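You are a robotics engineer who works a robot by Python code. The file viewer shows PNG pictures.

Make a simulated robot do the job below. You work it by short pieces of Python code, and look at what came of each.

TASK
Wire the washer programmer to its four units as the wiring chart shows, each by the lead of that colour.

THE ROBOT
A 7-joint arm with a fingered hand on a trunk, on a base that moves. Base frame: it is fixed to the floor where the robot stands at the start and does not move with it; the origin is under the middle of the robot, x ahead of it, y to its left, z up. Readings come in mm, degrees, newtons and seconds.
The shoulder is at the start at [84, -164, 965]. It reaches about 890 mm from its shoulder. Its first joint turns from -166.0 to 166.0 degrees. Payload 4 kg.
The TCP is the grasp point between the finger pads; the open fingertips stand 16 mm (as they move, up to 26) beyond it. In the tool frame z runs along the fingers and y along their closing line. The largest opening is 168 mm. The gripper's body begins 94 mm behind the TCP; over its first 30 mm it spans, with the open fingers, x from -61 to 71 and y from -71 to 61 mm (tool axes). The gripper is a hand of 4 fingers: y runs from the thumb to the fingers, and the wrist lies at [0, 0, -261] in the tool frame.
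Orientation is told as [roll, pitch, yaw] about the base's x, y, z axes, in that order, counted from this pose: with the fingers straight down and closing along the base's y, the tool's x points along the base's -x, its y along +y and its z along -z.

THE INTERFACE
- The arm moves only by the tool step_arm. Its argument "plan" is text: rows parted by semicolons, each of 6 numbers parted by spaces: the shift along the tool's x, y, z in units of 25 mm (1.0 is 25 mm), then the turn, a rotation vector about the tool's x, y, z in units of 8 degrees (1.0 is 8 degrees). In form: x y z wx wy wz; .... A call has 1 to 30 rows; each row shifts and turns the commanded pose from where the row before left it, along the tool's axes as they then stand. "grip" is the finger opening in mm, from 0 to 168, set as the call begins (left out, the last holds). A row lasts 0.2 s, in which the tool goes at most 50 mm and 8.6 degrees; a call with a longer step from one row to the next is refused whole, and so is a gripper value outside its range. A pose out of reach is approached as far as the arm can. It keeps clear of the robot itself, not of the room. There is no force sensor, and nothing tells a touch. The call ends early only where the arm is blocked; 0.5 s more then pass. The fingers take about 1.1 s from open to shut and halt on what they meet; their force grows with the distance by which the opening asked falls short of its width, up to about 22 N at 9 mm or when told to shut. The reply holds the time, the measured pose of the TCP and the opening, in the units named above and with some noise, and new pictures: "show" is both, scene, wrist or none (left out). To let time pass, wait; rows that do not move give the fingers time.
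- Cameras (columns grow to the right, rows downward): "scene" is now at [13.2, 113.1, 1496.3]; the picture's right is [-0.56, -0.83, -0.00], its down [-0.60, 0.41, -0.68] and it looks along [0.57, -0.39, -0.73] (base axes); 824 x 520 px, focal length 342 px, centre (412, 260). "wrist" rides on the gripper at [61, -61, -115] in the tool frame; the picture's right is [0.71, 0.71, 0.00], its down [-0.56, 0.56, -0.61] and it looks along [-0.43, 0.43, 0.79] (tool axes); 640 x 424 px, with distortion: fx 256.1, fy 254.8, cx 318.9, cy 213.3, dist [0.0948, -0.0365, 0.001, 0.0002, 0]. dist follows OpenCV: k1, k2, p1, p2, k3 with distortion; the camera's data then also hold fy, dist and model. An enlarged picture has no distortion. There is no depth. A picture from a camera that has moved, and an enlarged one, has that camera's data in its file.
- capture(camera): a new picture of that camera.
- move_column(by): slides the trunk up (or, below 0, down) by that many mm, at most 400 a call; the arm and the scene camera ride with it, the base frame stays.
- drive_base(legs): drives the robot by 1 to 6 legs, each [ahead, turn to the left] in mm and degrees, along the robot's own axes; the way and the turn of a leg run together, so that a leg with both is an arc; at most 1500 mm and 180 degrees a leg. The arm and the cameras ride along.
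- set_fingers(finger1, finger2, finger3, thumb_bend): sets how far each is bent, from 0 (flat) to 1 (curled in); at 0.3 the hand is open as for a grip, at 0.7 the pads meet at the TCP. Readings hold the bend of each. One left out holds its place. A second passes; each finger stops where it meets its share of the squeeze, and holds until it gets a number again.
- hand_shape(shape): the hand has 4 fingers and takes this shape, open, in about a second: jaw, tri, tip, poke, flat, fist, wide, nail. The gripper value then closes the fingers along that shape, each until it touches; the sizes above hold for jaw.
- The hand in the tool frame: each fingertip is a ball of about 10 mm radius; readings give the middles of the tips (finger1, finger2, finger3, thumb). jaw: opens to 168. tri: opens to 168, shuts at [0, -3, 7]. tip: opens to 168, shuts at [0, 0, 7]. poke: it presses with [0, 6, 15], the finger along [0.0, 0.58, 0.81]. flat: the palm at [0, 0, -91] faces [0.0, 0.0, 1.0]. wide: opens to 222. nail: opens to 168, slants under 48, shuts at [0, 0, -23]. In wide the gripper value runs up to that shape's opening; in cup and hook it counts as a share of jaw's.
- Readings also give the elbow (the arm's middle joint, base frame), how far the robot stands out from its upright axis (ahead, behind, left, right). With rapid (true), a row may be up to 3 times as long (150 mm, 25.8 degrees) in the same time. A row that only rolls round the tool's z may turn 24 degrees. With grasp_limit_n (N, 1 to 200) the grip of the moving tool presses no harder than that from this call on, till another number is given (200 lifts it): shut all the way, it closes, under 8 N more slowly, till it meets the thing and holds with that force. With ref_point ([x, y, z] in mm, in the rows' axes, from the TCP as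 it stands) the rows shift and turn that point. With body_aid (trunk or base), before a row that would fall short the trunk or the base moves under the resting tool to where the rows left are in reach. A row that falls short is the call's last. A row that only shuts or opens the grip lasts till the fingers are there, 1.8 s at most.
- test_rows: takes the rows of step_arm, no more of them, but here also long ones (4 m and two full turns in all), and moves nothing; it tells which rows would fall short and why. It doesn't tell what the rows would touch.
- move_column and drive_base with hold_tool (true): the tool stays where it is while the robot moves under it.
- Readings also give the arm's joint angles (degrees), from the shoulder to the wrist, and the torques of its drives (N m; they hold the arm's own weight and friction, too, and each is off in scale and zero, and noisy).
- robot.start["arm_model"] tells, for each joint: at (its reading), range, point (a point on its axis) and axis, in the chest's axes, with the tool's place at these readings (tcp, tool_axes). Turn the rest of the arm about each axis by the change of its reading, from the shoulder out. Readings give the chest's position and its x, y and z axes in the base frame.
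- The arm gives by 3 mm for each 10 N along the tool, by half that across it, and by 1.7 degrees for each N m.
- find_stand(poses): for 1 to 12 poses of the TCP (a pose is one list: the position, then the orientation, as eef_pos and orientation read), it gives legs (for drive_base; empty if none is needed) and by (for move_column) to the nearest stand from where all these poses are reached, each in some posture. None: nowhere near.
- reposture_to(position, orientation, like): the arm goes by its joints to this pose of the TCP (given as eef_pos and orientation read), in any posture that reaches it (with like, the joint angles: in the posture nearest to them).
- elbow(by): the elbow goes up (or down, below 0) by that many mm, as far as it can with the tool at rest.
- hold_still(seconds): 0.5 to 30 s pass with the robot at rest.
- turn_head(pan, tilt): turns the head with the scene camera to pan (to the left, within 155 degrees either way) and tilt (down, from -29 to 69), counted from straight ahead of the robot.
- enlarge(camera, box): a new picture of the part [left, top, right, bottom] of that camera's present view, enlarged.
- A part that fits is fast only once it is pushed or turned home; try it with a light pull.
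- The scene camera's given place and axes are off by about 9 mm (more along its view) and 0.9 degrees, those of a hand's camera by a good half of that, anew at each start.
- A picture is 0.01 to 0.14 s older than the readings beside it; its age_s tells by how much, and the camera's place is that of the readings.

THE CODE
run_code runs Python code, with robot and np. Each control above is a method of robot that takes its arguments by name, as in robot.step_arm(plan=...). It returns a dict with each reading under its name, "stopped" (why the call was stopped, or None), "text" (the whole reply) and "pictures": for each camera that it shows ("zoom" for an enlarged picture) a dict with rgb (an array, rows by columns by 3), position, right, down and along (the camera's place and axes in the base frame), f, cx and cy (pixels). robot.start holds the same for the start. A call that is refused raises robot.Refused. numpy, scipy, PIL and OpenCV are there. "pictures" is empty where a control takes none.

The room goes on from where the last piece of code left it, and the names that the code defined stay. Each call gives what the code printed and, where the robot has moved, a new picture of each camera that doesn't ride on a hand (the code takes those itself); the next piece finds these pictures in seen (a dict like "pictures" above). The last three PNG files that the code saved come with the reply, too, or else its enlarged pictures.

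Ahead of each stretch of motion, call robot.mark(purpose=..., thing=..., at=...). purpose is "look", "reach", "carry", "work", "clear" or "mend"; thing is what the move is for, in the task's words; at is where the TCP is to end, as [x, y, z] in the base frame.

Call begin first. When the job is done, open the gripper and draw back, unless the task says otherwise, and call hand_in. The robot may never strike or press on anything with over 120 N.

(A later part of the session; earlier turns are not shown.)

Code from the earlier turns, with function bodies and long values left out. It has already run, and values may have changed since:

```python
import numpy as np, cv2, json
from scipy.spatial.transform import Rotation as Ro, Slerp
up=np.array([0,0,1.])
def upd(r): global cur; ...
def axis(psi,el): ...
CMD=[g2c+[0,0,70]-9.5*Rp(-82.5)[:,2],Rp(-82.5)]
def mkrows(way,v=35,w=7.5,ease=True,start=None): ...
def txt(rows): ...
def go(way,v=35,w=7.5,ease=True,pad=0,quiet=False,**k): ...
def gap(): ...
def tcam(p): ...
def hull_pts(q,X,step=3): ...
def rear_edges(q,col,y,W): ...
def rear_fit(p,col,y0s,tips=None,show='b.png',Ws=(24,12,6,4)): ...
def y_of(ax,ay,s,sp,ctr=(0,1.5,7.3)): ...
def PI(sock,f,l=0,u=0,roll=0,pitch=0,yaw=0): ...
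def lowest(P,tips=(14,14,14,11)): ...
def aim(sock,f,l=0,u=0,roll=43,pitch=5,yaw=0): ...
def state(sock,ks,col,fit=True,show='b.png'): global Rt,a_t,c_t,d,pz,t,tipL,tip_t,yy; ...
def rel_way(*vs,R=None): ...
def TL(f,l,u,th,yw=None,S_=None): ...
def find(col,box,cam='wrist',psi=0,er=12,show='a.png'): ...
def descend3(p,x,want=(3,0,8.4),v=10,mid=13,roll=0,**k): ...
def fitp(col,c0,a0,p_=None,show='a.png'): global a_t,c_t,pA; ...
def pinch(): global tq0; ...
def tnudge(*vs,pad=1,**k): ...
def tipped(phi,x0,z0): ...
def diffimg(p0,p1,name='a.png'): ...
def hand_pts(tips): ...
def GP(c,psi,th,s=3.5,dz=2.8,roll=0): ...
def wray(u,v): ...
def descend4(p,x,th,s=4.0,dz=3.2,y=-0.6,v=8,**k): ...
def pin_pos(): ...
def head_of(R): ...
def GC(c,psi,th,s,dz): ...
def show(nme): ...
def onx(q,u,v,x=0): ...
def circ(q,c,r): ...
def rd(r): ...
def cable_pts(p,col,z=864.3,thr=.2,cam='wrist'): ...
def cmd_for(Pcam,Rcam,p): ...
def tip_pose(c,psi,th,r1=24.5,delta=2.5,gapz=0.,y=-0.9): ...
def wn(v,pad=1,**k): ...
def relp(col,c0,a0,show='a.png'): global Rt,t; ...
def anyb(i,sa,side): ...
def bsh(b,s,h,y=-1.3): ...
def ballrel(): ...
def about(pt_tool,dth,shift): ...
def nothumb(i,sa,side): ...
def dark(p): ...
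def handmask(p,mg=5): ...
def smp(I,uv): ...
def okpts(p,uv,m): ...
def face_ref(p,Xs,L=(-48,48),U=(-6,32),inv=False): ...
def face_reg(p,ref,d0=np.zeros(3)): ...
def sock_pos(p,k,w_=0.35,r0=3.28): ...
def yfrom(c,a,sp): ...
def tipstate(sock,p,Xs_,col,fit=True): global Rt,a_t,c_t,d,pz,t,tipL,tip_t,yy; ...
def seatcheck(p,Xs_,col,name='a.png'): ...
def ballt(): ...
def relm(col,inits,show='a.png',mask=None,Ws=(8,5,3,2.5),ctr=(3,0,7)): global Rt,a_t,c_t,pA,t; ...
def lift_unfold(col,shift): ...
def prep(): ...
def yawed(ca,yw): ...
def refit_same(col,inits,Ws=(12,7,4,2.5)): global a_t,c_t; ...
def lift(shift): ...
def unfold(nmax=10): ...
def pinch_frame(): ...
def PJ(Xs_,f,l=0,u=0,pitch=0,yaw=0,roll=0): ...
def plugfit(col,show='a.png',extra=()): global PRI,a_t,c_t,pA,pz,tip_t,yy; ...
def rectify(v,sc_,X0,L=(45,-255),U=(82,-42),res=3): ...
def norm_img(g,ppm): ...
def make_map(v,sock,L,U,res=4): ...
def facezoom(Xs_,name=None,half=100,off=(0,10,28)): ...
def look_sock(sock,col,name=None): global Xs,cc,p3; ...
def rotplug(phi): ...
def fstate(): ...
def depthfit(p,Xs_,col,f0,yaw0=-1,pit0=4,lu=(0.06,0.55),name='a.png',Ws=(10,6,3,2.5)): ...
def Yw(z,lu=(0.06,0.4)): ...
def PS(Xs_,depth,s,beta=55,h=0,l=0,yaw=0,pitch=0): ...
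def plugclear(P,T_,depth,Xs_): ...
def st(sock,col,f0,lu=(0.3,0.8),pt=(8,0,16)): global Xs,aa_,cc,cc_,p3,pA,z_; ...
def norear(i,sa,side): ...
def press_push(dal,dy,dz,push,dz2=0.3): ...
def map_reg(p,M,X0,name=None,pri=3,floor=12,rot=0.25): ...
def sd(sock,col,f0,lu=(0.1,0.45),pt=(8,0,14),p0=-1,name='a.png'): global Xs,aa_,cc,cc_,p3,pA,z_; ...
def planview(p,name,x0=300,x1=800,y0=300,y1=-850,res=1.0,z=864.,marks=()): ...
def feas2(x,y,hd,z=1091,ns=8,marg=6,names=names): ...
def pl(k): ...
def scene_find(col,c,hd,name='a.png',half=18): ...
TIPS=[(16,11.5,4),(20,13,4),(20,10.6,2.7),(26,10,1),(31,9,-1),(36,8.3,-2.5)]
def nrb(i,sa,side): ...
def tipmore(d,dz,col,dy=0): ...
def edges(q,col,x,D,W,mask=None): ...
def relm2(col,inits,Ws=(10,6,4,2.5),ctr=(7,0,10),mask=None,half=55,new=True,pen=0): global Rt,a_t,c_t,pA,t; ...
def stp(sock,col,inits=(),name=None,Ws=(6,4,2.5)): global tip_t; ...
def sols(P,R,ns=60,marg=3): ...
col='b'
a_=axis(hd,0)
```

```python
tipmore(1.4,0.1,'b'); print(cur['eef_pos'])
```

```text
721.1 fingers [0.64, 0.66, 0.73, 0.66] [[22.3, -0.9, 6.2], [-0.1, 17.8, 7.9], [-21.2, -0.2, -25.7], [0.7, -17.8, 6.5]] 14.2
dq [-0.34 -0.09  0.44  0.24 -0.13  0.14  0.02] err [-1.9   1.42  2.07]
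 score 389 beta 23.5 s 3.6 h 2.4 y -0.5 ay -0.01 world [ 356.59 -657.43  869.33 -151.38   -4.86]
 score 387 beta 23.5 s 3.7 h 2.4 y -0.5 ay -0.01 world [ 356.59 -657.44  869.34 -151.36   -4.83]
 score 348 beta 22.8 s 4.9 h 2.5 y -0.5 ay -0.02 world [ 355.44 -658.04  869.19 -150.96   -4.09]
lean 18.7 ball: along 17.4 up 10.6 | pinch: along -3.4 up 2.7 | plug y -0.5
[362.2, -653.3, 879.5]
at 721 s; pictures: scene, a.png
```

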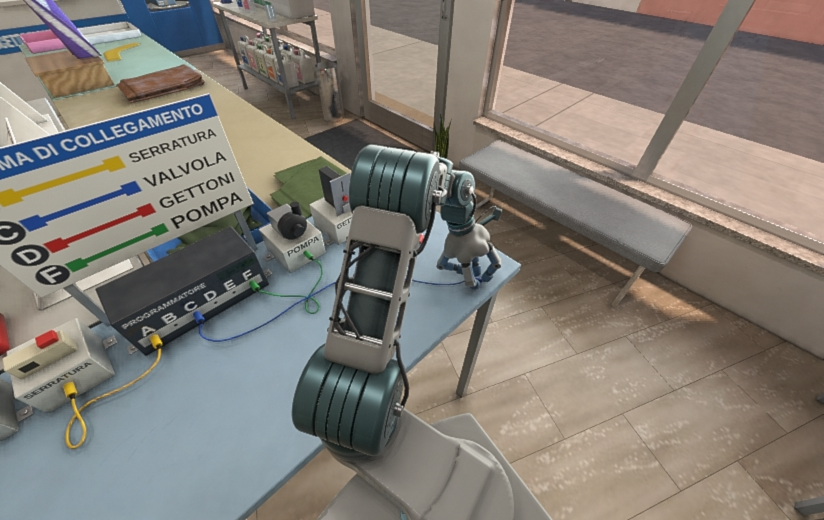

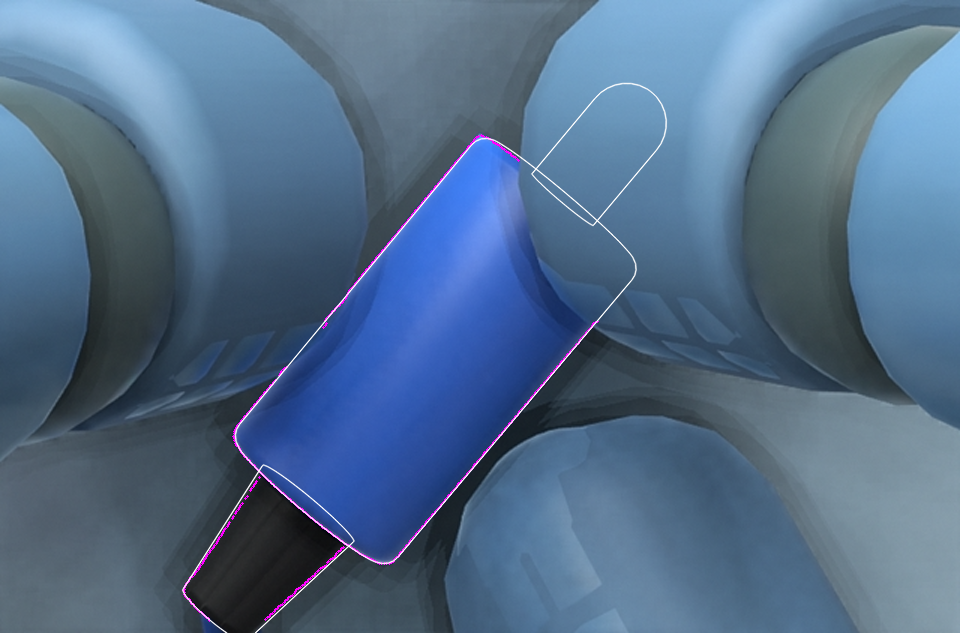

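```python
robot.mark(purpose='mend',thing='second blue plug sank back flat; set the finger on it anew',at=[float(v) for v in CMD[0]-10.5*a_+7*up])
W1=(CMD[0]+7.5*up-1.0*a_,CMD[1]); keep=list(CMD); CMD[:]=W1; W2=about([24.5,0,7],0.7,-9.6*a_+0.0*up); CMD[:]=keep
go([W1,W2],v=4.5,pad=1,ease=False); rd(cur)
relm2(col,[bsh(19,s,h,-0.6) for s in (12,14,16) for h in (8,9.5)],Ws=(14,8,4,2.5)); ballt(); print(cur['eef_pos'],CMD[0])
```

```text
t 722.5 err [-2.68 -0.49 -0.02] [-0.06  0.13 -0.37] q [-23.3, 72.2, 37.4, 91.0, 28.7, 47.1, 155.8] 
 bend [0.64, 0.66, 0.73, 0.66] tips [-0.1, 17.8, 7.9] [0.7, -17.8, 6.5] chest z 1088.4
722.5 fingers [0.64, 0.66, 0.73, 0.66] [[22.3, -0.9, 6.2], [-0.1, 17.8, 7.9], [-21.2, -0.2, -25.7], [0.7, -17.8, 6.5]] 14.6
 score 304 beta 19.0 s 12.0 h 9.8 y -0.2 ay -0.03 world [ 358.18 -657.29  869.85 -150.46    0.1 ]
 score 304 beta 19.0 s 12.0 h 9.8 y -0.2 ay -0.03 world [ 358.18 -657.29  869.86 -150.46    0.1 ]
 score 304 beta 19.0 s 12.0 h 9.8 y -0.2 ay -0.03 world [ 358.18 -657.29  869.85 -150.46    0.09]
lean 19.1 ball: along 8.8 up 17.8 | pinch: along -12.0 up 9.8 | plug y -0.2
[370.8, -650.3, 884.6] [ 373.48 -649.81  884.62]
at 723 s; pictures: scene, a.png
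```

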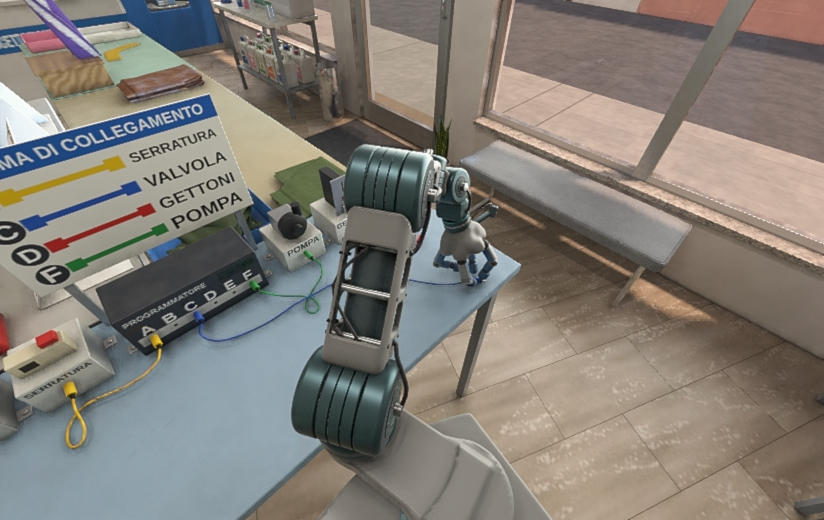

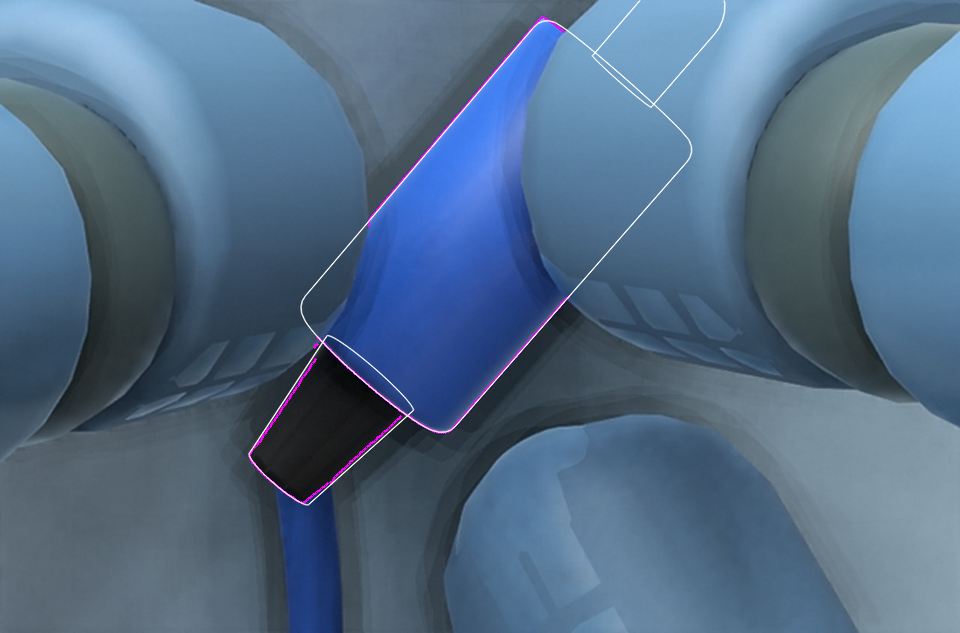

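```python
robot.mark(purpose='reach',thing='second plug of the blue lead',at=[float(v) for v in CMD[0]+9*a_-7*up])
hd=-151.0; a_=axis(hd,0); l_=np.cross(up,a_); tq0=np.array(cur['joint torques'])
def press_push2(dal,dy,dz,push,dz2=0.3,yaw=0,dth=-0.7):
    Rz=Ro.from_euler('z',yaw,degrees=True).as_matrix(); pt=np.array([22.,0,7])
    W1=(CMD[0]+CMD[1]@pt-Rz@CMD[1]@pt+dal*a_+dy*CMD[1][:,1]-dz*up,Rz@CMD[1]); keep=list(CMD); CMD[:]=W1; W2=about([22,0,7],dth,push*a_-dz2*up); CMD[:]=keep
    rows1,ps1=mkrows([W1],v=3.6,ease=False); rows2,ps2=mkrows([W2],v=2,ease=False,start=W1)
    r=upd(robot.step_arm(plan=txt(rows1+[np.zeros(6)]+rows2+[np.zeros(6)]),grasp_limit_n=8)); CMD[:]=W2; rd(r); print(r['stopped'],'dq',np.array(r['joint torques'])-tq0,'err',np.array(r['eef_pos'])-CMD[0])
press_push2(-0.8,0.2,7.0,6.0,dz2=0.6,yaw=1.2,dth=0)
relm2('b',[bsh(b,s,h,-0.5) for b,s,h in TIPS+[(28,8.5,0.5)]],Ws=(14,8,4,2.5),mask=nrb); ballt(); print(cur['eef_pos'],CMD[0])
```

```text
724.4 fingers [0.65, 0.66, 0.73, 0.66] [[21.1, -0.5, 4.5], [-0.1, 17.8, 7.9], [-21.2, -0.2, -25.7], [0.7, -17.8, 6.5]] 13.2
None dq [ 0.49  0.96  1.81  1.57 -0.12  0.06  0.03] err [-0.8   1.44  2.48]
 score 335 beta 21.3 s 9.8 h 4.0 y -0.0 ay -0.01 world [ 357.28 -658.09  868.44 -150.13   -1.97]
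 score 325 beta 20.9 s 9.9 h 3.8 y -0.2 ay -0.01 world [ 357.29 -658.25  868.77 -150.24   -1.62]
 score 325 beta 20.9 s 9.9 h 3.8 y -0.2 ay -0.01 world [ 357.29 -658.25  868.77 -150.24   -1.62]
lean 19.3 ball: along 9.4 up 13.7 | pinch: along -9.7 up 4.4 | plug y -0.0
[367.8, -650.3, 879.5] [ 368.6  -651.74  877.02]
at 724 s; pictures: scene, a.png
```

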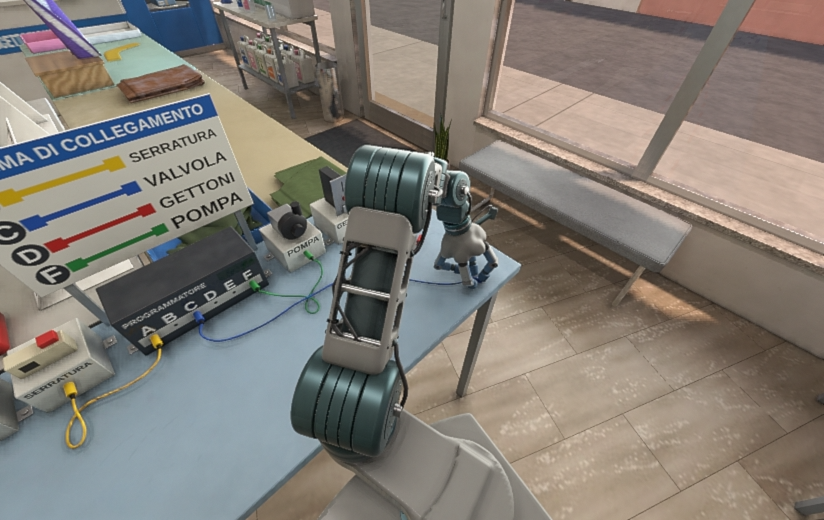

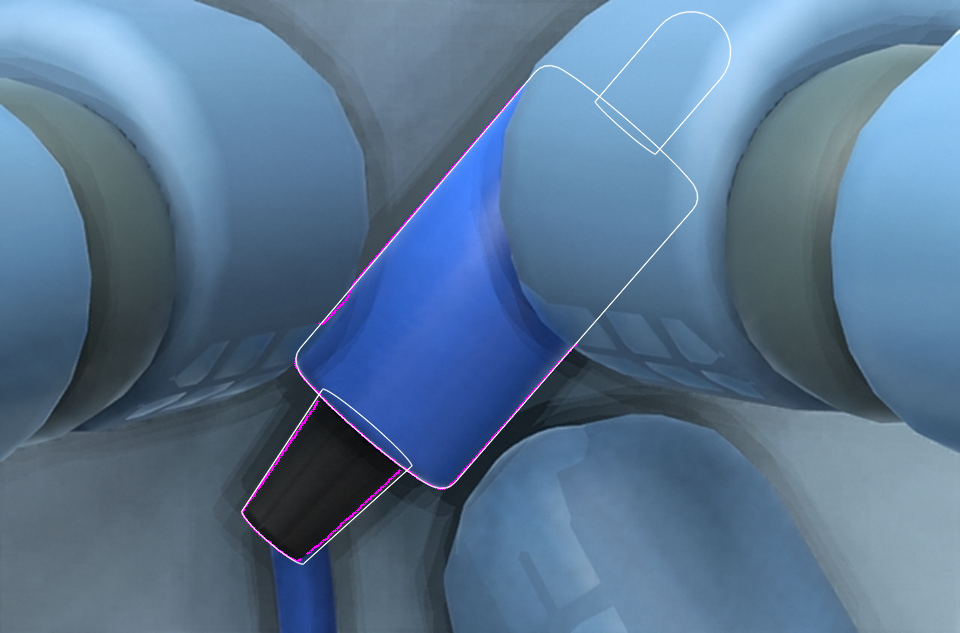

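```python
tipmore(2.4,-0.6,'b',dy=0.2); print(cur['eef_pos'],CMD[0])
```

```text
725.2 fingers [0.65, 0.66, 0.73, 0.66] [[21.1, -0.5, 4.5], [-0.1, 17.8, 7.9], [-21.2, -0.2, -25.7], [0.7, -17.8, 6.5]] 12.3
dq [ 0.43  0.9   0.71  1.15 -0.18 -0.05 -0.03] err [-3.21 -0.27  2.48]
 score 359 beta 30.7 s 7.8 h 0.7 y -0.5 ay -0.02 world [ 355.74 -658.84  872.95 -150.11  -11.39]
 score 359 beta 30.7 s 7.8 h 0.7 y -0.5 ay -0.02 world [ 355.74 -658.84  872.95 -150.11  -11.39]
 score 359 beta 30.7 s 7.8 h 0.7 y -0.5 ay -0.02 world [ 355.74 -658.84  872.95 -150.11  -11.39]
lean 19.3 ball: along 11.6 up 11.5 | pinch: along -7.5 up 2.2 | plug y -0.5
[363.2, -653.0, 880.1] [ 366.41 -652.73  877.62]
at 726 s; pictures: scene, a.png
```

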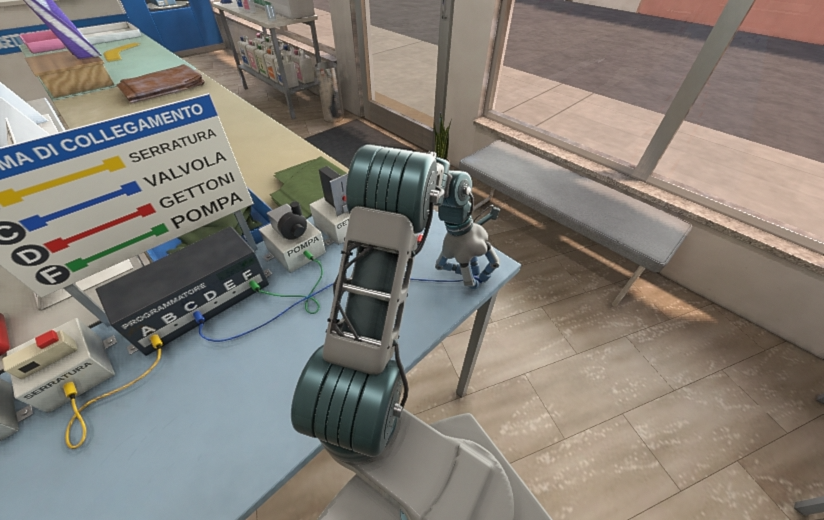

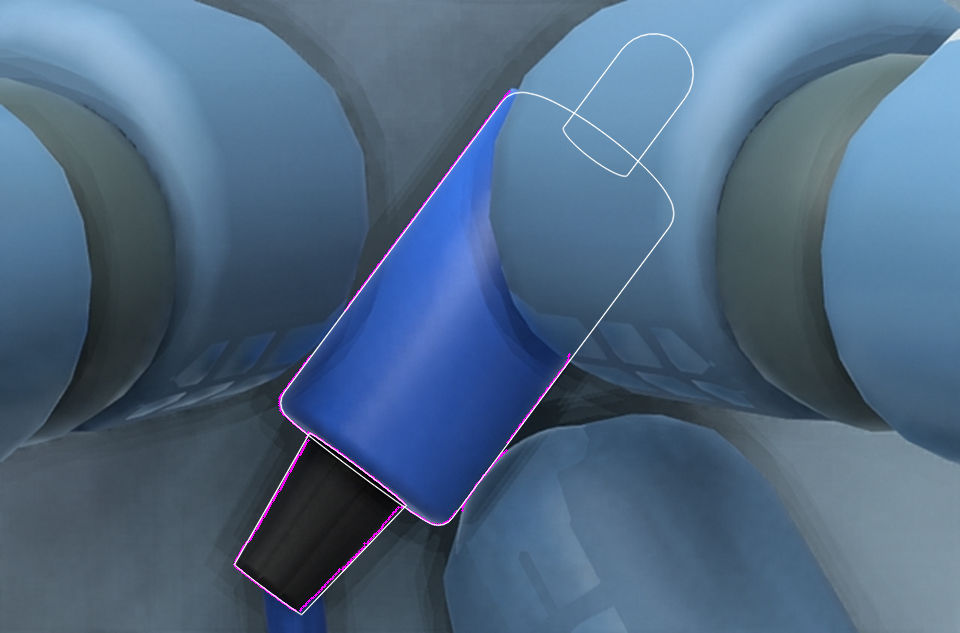

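```python
def tipmore2(d,dz,col,dth=0,dy=0):
    r=go([about([21.,0,5],dth,d*a_-dz*up+dy*CMD[1][:,1])],v=1.3,pad=1,quiet=True); rd(r); print('dq',np.array(r['joint torques'])-tq0,'err',np.array(r['eef_pos'])-CMD[0])
    relm2(col,[bsh(b,s,h,-0.6) for b,s,h in ((20,8.5,2.7),(22,4.5,2.5),(26,9,0.5),(31,8,-0.5),(35,7.5,-1.5),(39,6.8,-2.3),(42,6,-3))],Ws=(12,7,4,2.5),mask=nrb); ballt(); print(cur['eef_pos'],CMD[0])
tipmore2(2.0,0.7,'b',dth=1.5)
```

```text
726.8 fingers [0.64, 0.66, 0.73, 0.66] [[21.9, 0.5, 5.4], [-0.2, 18.9, 8.3], [-21.2, -0.2, -25.7], [0.7, -17.8, 6.5]] 13.1
dq [ 0.04  0.87  0.72  1.22 -0.19 -0.04  0.04] err [-3.1   0.13  1.64]
 score 422 beta 30.8 s 5.2 h 0.3 y -0.9 ay -0.01 world [ 356.53 -658.35  871.73 -150.71  -10.16]
 score 422 beta 30.8 s 5.2 h 0.3 y -0.9 ay -0.01 world [ 356.53 -658.35  871.73 -150.71  -10.15]
 score 422 beta 30.8 s 5.2 h 0.3 y -0.9 ay -0.01 world [ 356.53 -658.35  871.73 -150.71  -10.15]
lean 20.7 ball: along 14.8 up 10.4 | pinch: along -5.1 up 1.2 | plug y -0.9
[361.5, -653.6, 878.0] [ 364.6  -653.73  876.36]
at 727 s; pictures: scene, a.png
```

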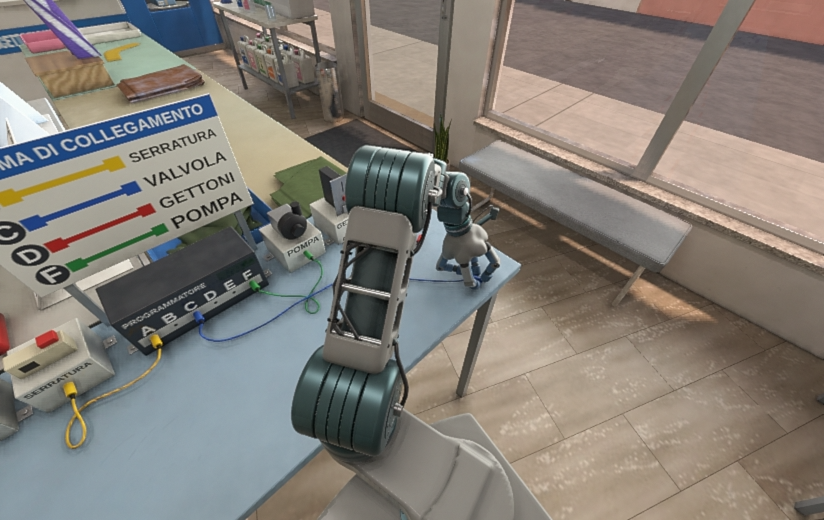

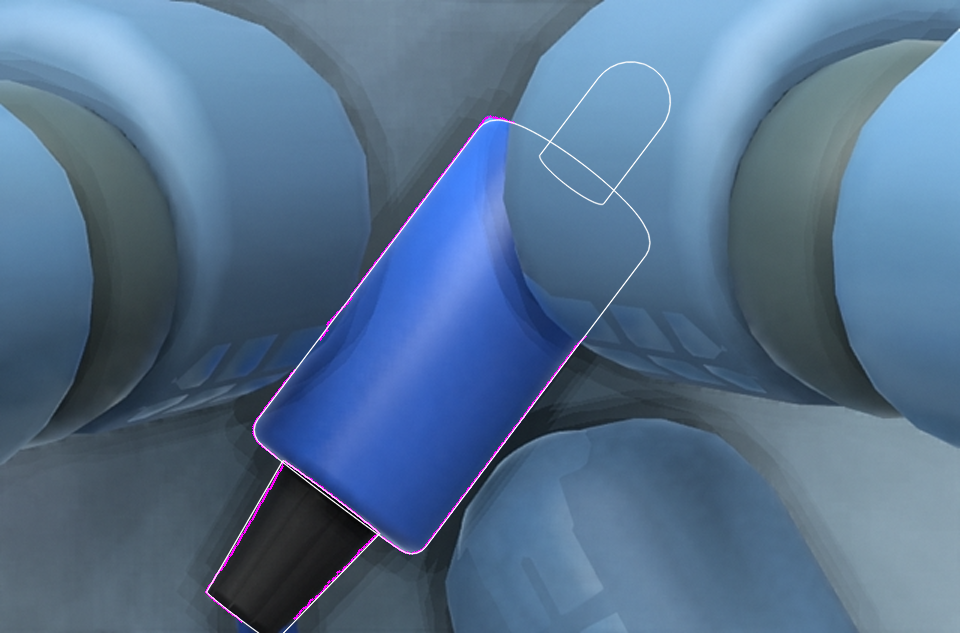

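```python
robot.mark(purpose='mend',thing='second blue plug not tipped enough; set the finger on it anew',at=[float(v) for v in CMD[0]-9.5*a_+8*up])
W1=(CMD[0]+8.0*up-1.0*a_,CMD[1]); keep=list(CMD); CMD[:]=W1; W2=about([22,0,7],-0.6,-9.3*a_+0.0*up); CMD[:]=keep
go([W1,W2],v=4.5,pad=0,ease=False)
r=upd(robot.set_fingers(finger1=0.60)); r=upd(robot.set_fingers(finger1=0.638,finger2=0.668)); rd(r)
relm2(col,[bsh(20,s,h,-0.6) for s in (12,14,16) for h in (8,9.5)],Ws=(14,8,4,2.5)); ballt(); print(cur['eef_pos'],CMD[0])
```

```text
t 728.1 err [-2.92 -0.07  0.1 ] [ 0.09  0.44 -0.67] q [-23.7, 71.7, 37.2, 91.7, 29.9, 46.4, 154.8] 
 bend [0.64, 0.66, 0.73, 0.66] tips [0.2, 18.0, 7.8] [0.7, -17.8, 6.5] chest z 1088.4
729.8 fingers [0.63, 0.66, 0.73, 0.66] [[25.2, -0.3, 6.6], [0.2, 18.0, 7.8], [-21.2, -0.2, -25.7], [0.7, -17.8, 6.5]] 16.0
 score 289 beta 19.8 s 13.7 h 10.4 y -1.8 ay -0.02 world [ 357.36 -658.65  869.59 -149.76    0.27]
 score 262 beta 17.3 s 13.2 h 10.9 y -1.8 ay -0.04 world [ 357.43 -658.64  869.67 -148.75    2.82]
 score 246 beta 22.5 s 16.0 h 10.1 y -1.6 ay -0.01 world [ 355.74 -659.38  869.13 -150.59   -2.43]
lean 20.1 ball: along 9.8 up 19.3 | pinch: along -13.8 up 10.3 | plug y -1.8
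[370.7, -648.6, 884.5] [ 373.62 -648.73  884.6 ]
at 730 s; pictures: scene, a.png
```

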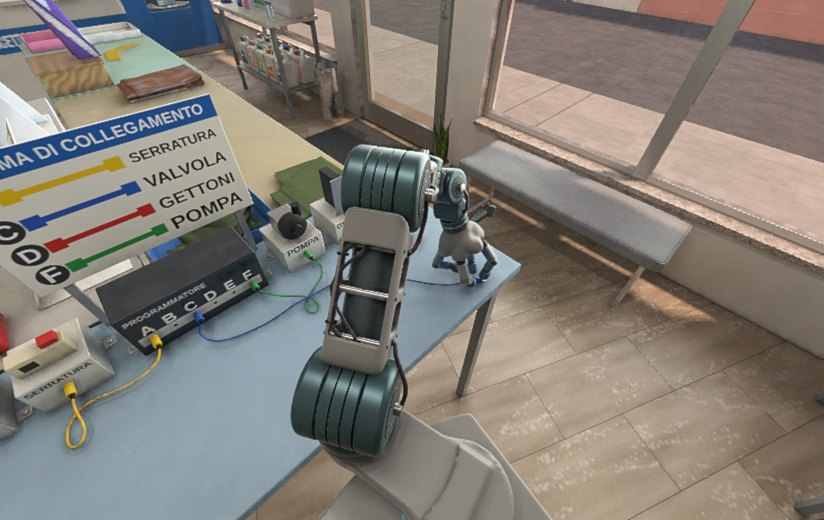

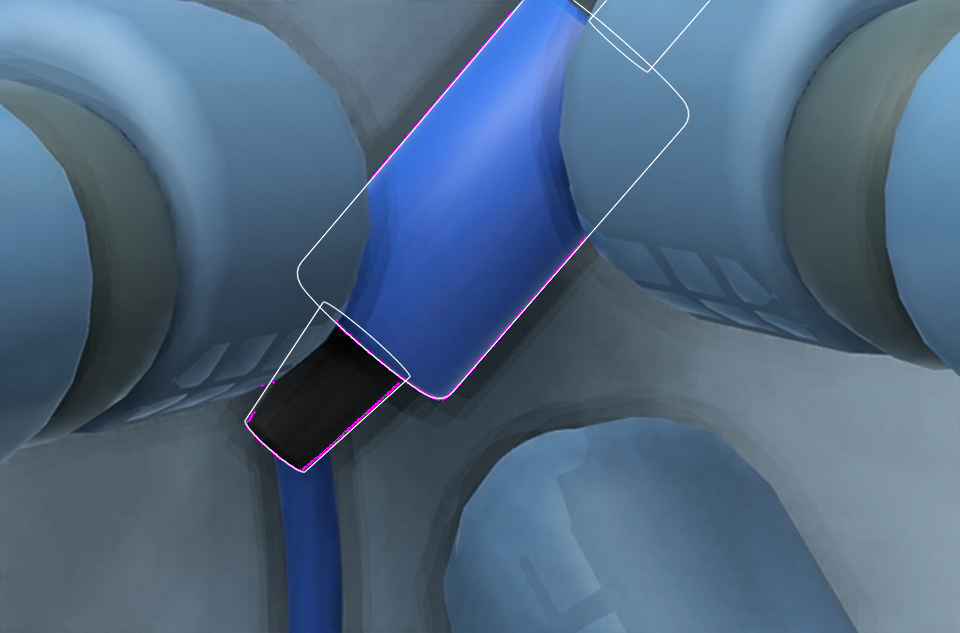

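```python
robot.mark(purpose='reach',thing='second plug of the blue lead',at=[float(v) for v in CMD[0]+9*a_-7.5*up])
hd=-150.0; a_=axis(hd,0); l_=np.cross(up,a_); tq0=np.array(cur['joint torques'])
press_push2(-1.0,-1.1,6.9,5.8,dz2=0.3,yaw=0.9,dth=-0.7)
relm2('b',[bsh(b,s,h,-0.5) for b,s,h in TIPS+[(28,8.5,0.5)]],Ws=(14,8,4,2.5),mask=nrb); ballt(); print(cur['eef_pos'],CMD[0])
```

```text
731.4 fingers [0.65, 0.66, 0.73, 0.66] [[21.9, -0.9, 5.4], [0.2, 18.0, 7.8], [-21.2, -0.2, -25.7], [0.7, -17.8, 6.5]] 13.3
None dq [ 0.81  0.55  1.96  0.94 -0.17  0.06 -0.01] err [-0.83 -0.83  1.61]
 score 327 beta 20.4 s 10.9 h 2.7 y 0.0 ay -0.01 world [ 357.75 -659.44  870.45 -149.34   -0.4 ]
 score 327 beta 20.4 s 10.9 h 2.7 y 0.0 ay -0.01 world [ 357.75 -659.44  870.45 -149.34   -0.4 ]
 score 327 beta 20.4 s 10.9 h 2.7 y 0.0 ay -0.01 world [ 357.75 -659.45  870.45 -149.34   -0.4 ]
lean 20.0 ball: along 9.2 up 11.8 | pinch: along -10.9 up 2.8 | plug y 0.0
[369.0, -652.6, 879.3] [ 369.83 -651.77  877.69]
at 731 s; pictures: scene, a.png
```

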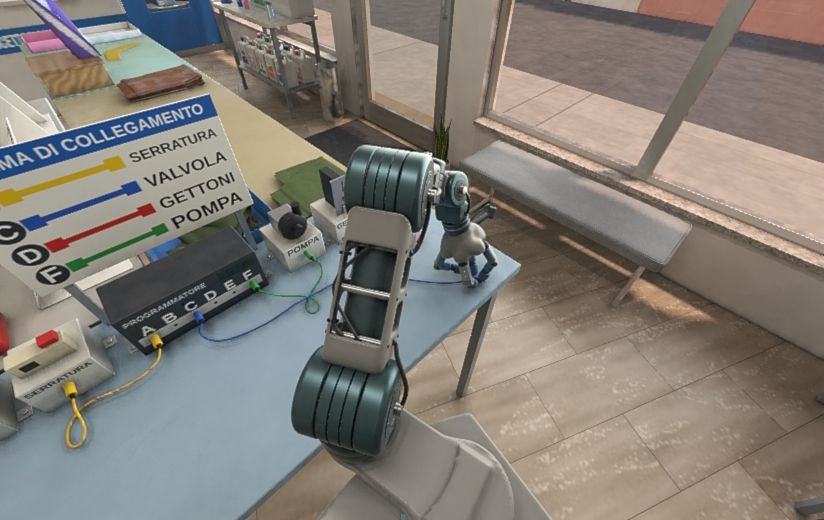

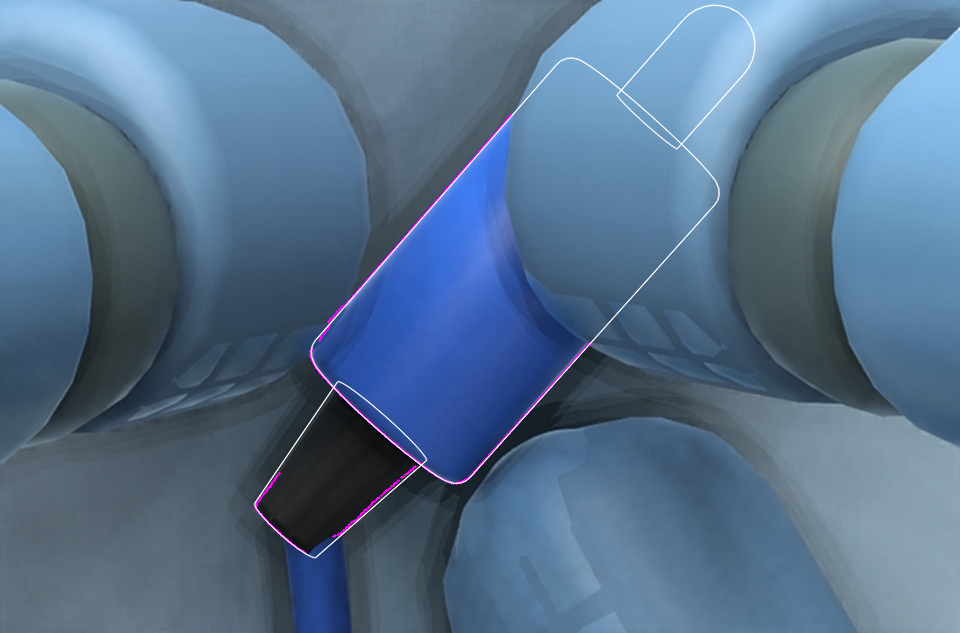

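```python
tipmore2(2.4,-0.1,'b',dth=-0.5,dy=0.2)
```

```text
732.6 fingers [0.64, 0.66, 0.73, 0.66] [[22.7, -0.6, 6.9], [0.2, 18.0, 7.8], [-21.2, -0.2, -25.7], [0.7, -17.8, 6.5]] 13.7
dq [ 0.51  0.58  0.73  0.46 -0.24 -0.03 -0.01] err [-1.67 -1.02  2.23]
 score 387 beta 24.7 s 7.4 h 2.2 y 0.6 ay -0.02 world [ 355.91 -657.89  870.46 -149.16   -5.37]
 score 387 beta 24.7 s 7.4 h 2.2 y 0.6 ay -0.02 world [ 355.91 -657.89  870.46 -149.17   -5.38]
 score 387 beta 24.7 s 7.4 h 2.2 y 0.6 ay -0.02 world [ 355.91 -657.89  870.46 -149.16   -5.37]
lean 19.3 ball: along 14.2 up 10.5 | pinch: along -7.2 up 2.9 | plug y 0.6
[366.0, -653.8, 880.2] [ 367.67 -652.78  877.97]
at 733 s; pictures: scene, a.png
```

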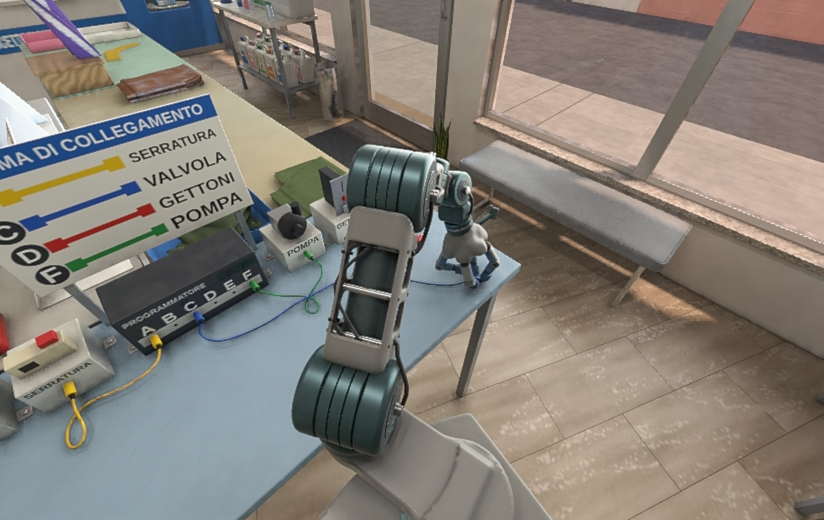

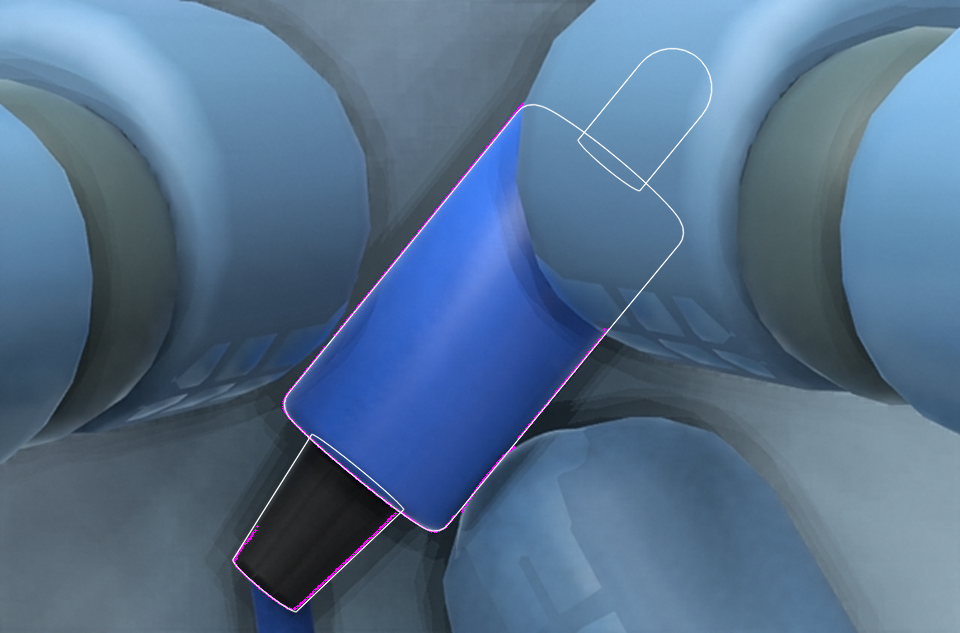

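```python
robot.mark(purpose='mend',thing='second blue plug not tipped enough; set the finger nearer its rim',at=[float(v) for v in CMD[0]-4.5*a_+6.5*up])
W1=(CMD[0]+6.5*up-1.5*a_,CMD[1]); W2=(CMD[0]+6.3*up-4.8*a_+0.5*CMD[1][:,1],CMD[1])
go([W1,W2],v=4.0,pad=1,ease=False); rd(cur)
relm2(col,[bsh(19.5,s,h,0) for s in (9,11,13) for h in (8,9.5)],Ws=(14,8,4,2.5)); ballt(); print(cur['eef_pos'],CMD[0])
```

```text
t 733.8 err [-3.17 -0.35  0.13] [-0.04  0.83 -0.4 ] q [-23.3, 72.4, 36.7, 92.1, 28.3, 46.2, 153.9] 
 bend [0.63, 0.66, 0.73, 0.66] tips [0.2, 18.0, 7.8] [0.7, -17.8, 6.5] chest z 1088.4
733.8 fingers [0.63, 0.66, 0.73, 0.66] [[24.0, -0.8, 6.3], [0.2, 18.0, 7.8], [-21.2, -0.2, -25.7], [0.7, -17.8, 6.5]] 15.1
 score 309 beta 19.1 s 11.4 h 9.9 y -0.1 ay -0.02 world [ 356.78 -657.26  869.38 -148.62    0.1 ]
 score 309 beta 19.1 s 11.4 h 9.9 y -0.1 ay -0.02 world [ 356.78 -657.26  869.38 -148.62    0.1 ]
 score 309 beta 19.1 s 11.4 h 9.9 y -0.1 ay -0.02 world [ 356.78 -657.26  869.38 -148.62    0.1 ]
lean 19.2 ball: along 11.1 up 18.5 | pinch: along -11.4 up 9.9 | plug y -0.1
[368.4, -650.3, 884.4] [ 371.57 -649.95  884.27]
at 734 s; pictures: scene, a.png
```

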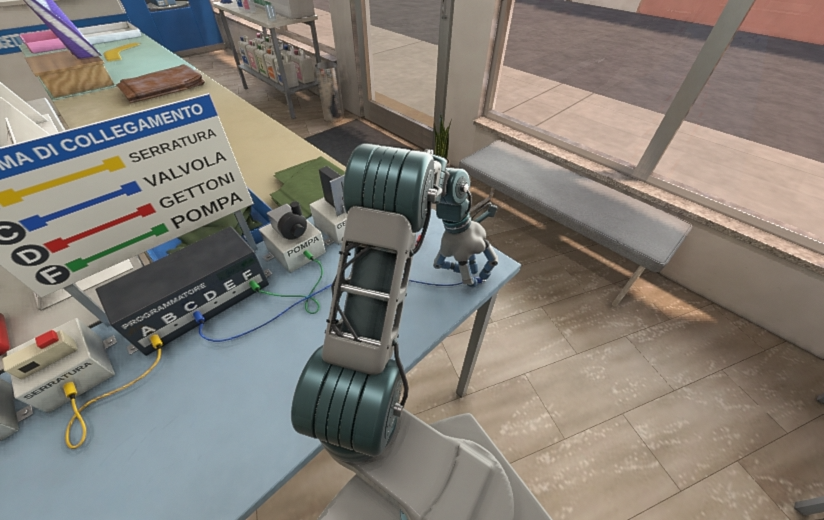

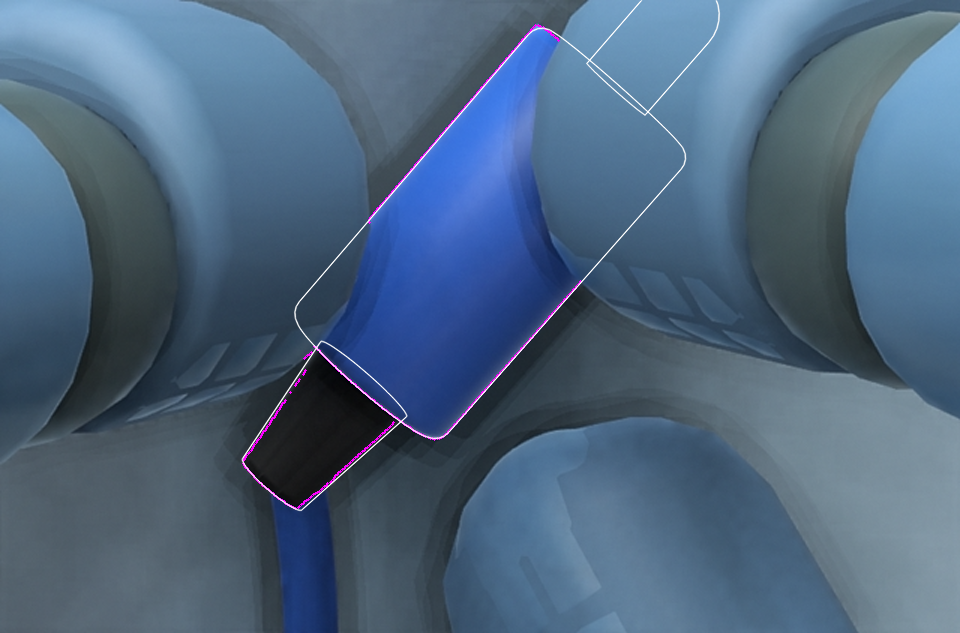

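```python
robot.mark(purpose='reach',thing='second plug of the blue lead',at=[float(v) for v in CMD[0]+6*a_-7*up])
hd=-149.0; a_=axis(hd,0); l_=np.cross(up,a_); tq0=np.array(cur['joint torques'])
press_push2(0.0,0.2,6.3,3.2,dz2=0.3,yaw=0.7,dth=-0.2)
relm2('b',[bsh(b,s,h,-0.5) for b,s,h in TIPS+[(28,8.5,0.5),(24,7,2)]],Ws=(14,8,4,2.5),mask=nrb); ballt(); print(cur['eef_pos'],CMD[0])
```

```text
735.1 fingers [0.64, 0.66, 0.73, 0.66] [[22.9, 0.4, 6.8], [0.2, 18.0, 7.8], [-21.2, -0.2, -25.7], [0.7, -17.8, 6.5]] 14.2
None dq [ 1.    0.68  1.05  0.88 -0.37 -0.05 -0.05] err [-2.38  0.59  2.45]
 score 332 beta 21.2 s 10.5 h 4.4 y -0.8 ay -0.01 world [ 357.45 -658.87  869.74 -148.69   -2.11]
 score 332 beta 21.2 s 10.5 h 4.4 y -0.8 ay -0.01 world [ 357.44 -658.87  869.74 -148.69   -2.11]
 score 332 beta 21.5 s 10.5 h 4.6 y -0.7 ay -0.01 world [ 357.43 -658.75  869.5  -148.63   -2.38]
lean 19.1 ball: along 11.2 up 12.4 | pinch: along -10.4 up 4.8 | plug y -0.8
[366.2, -650.6, 880.2] [ 368.58 -651.19  877.75]
at 735 s; pictures: scene, a.png
```

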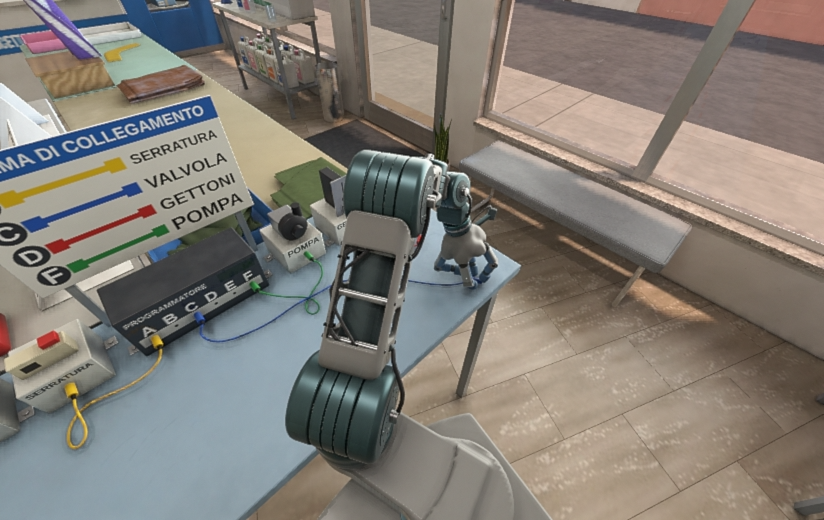

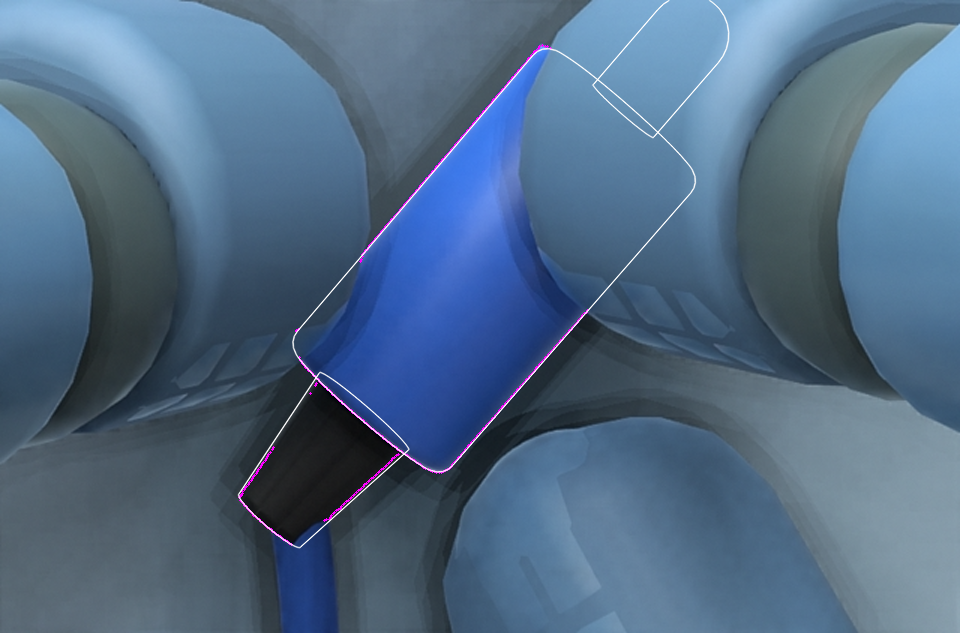

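```python
tipmore2(2.6,0.8,'b'); print(cur['chest position'])
```

```text
736.2 fingers [0.64, 0.66, 0.73, 0.66] [[23.4, -0.2, 6.0], [0.2, 18.0, 7.8], [-21.2, -0.2, -25.7], [0.7, -17.8, 6.5]] 14.0
dq [ 0.94  0.22  2.16  1.26 -0.39  0.12 -0.03] err [-1.76 -1.08  2.45]
 score 365 beta 26.7 s 8.8 h 1.4 y -0.9 ay -0.01 world [ 356.24 -659.08  871.33 -148.98   -7.54]
 score 364 beta 26.7 s 8.8 h 1.4 y -0.9 ay -0.01 world [ 356.24 -659.08  871.33 -148.98   -7.54]
 score 363 beta 26.7 s 8.8 h 1.4 y -0.9 ay -0.01 world [ 356.24 -659.07  871.3  -148.98   -7.57]
lean 19.1 ball: along 13.2 up 11.1 | pinch: along -8.6 up 2.5 | plug y -0.9
[364.6, -653.6, 879.4] [ 366.36 -652.52  876.95]
[71.5, -215.7, 1090.5]
at 737 s; pictures: scene, a.png
```

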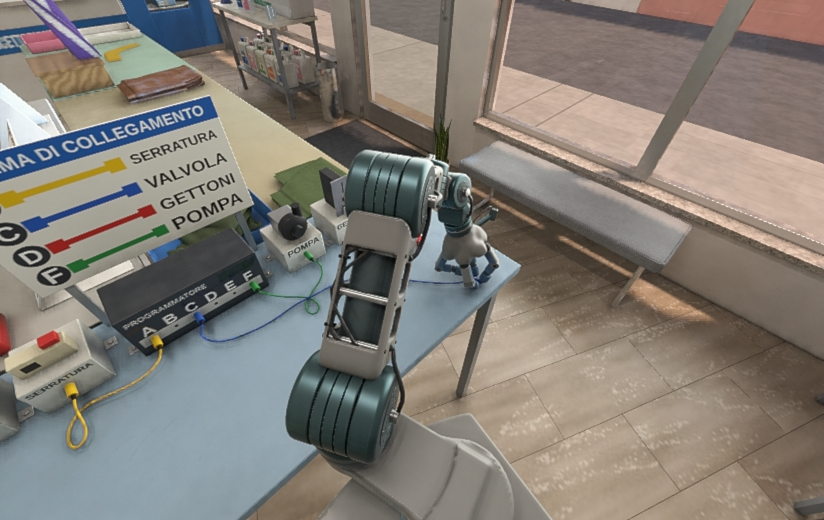

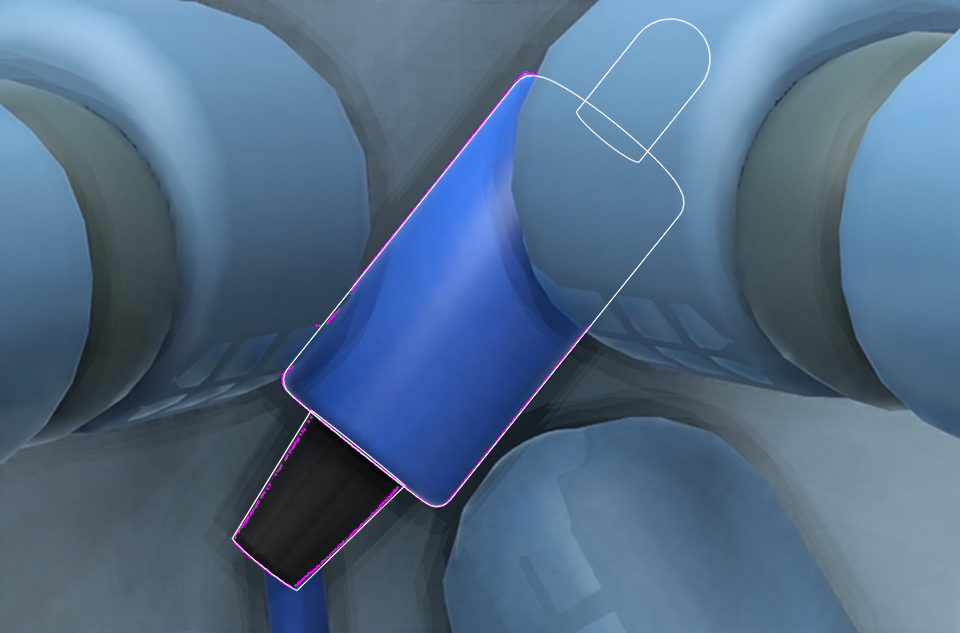

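```python
tipmore2(2.3,0.0,'b',dy=-0.1)
```

```text
737.5 fingers [0.64, 0.66, 0.73, 0.66] [[22.4, -0.1, 6.2], [0.2, 18.0, 7.8], [-21.2, -0.2, -25.7], [0.7, -17.8, 6.5]] 13.7
dq [ 0.9   0.29  1.69  1.21 -0.42 -0.02 -0.03] err [-1.04  0.89  2.75]
 score 385 beta 33.4 s 7.6 h -0.6 y -0.7 ay -0.01 world [ 355.02 -659.25  872.04 -148.92  -14.23]
 score 385 beta 33.4 s 7.6 h -0.6 y -0.7 ay -0.01 world [ 355.02 -659.25  872.03 -148.92  -14.23]
 score 385 beta 33.4 s 7.6 h -0.6 y -0.7 ay -0.01 world [ 355.02 -659.25  872.03 -148.92  -14.23]
lean 19.1 ball: along 13.4 up 9.4 | pinch: along -7.5 up 1.3 | plug y -0.7
[363.4, -652.9, 879.7] [ 364.44 -653.79  876.95]
at 738 s; pictures: scene, a.png
```

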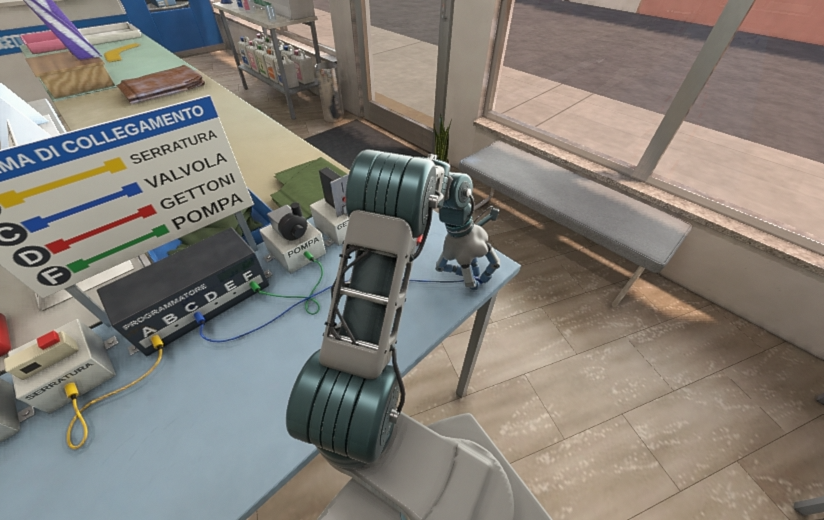

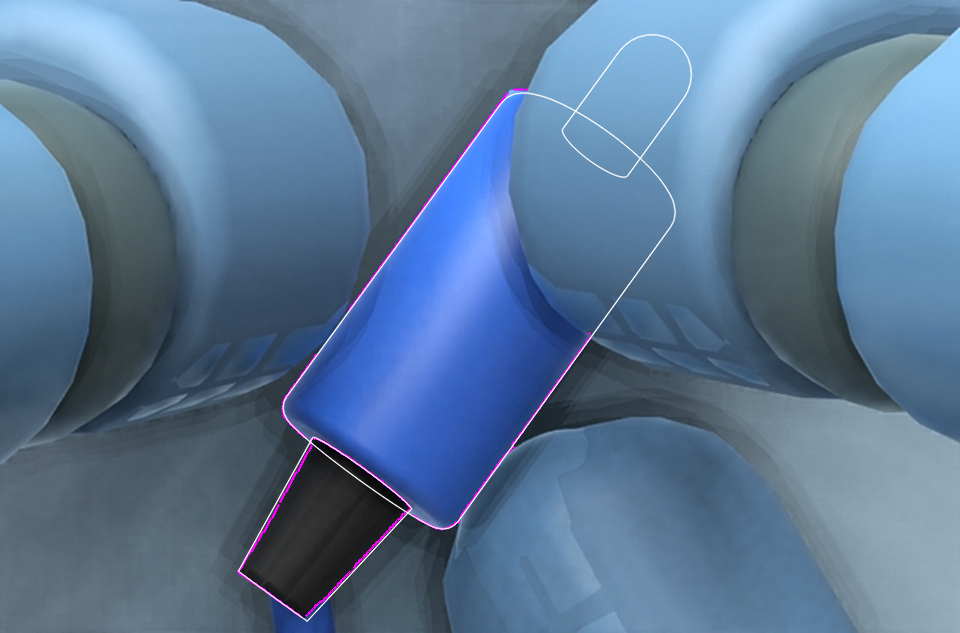

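```python
tipmore2(1.9,0.1,'b')
```

```text
738.4 fingers [0.64, 0.66, 0.73, 0.66] [[21.8, -0.3, 4.1], [0.2, 18.0, 7.8], [-21.2, -0.2, -25.7], [0.7, -17.8, 6.5]] 13.6
dq [ 0.96  0.66  2.02  1.25 -0.55 -0.05 -0.01] err [-1.71 -0.23  2.15]
 score 412 beta 39.2 s 6.1 h -2.5 y -0.6 ay -0.00 world [ 354.52 -659.62  873.12 -149.22  -20.19]
 score 412 beta 39.2 s 6.1 h -2.5 y -0.6 ay -0.00 world [ 354.52 -659.62  873.11 -149.22  -20.2 ]
 score 412 beta 39.2 s 6.1 h -2.5 y -0.6 ay -0.00 world [ 354.52 -659.62  873.11 -149.22  -20.2 ]
lean 19.0 ball: along 13.1 up 9.6 | pinch: along -6.6 up -0.3 | plug y -0.6
[361.1, -655.0, 879.0] [ 362.81 -654.77  876.85]
at 740 s; pictures: scene, a.png
```

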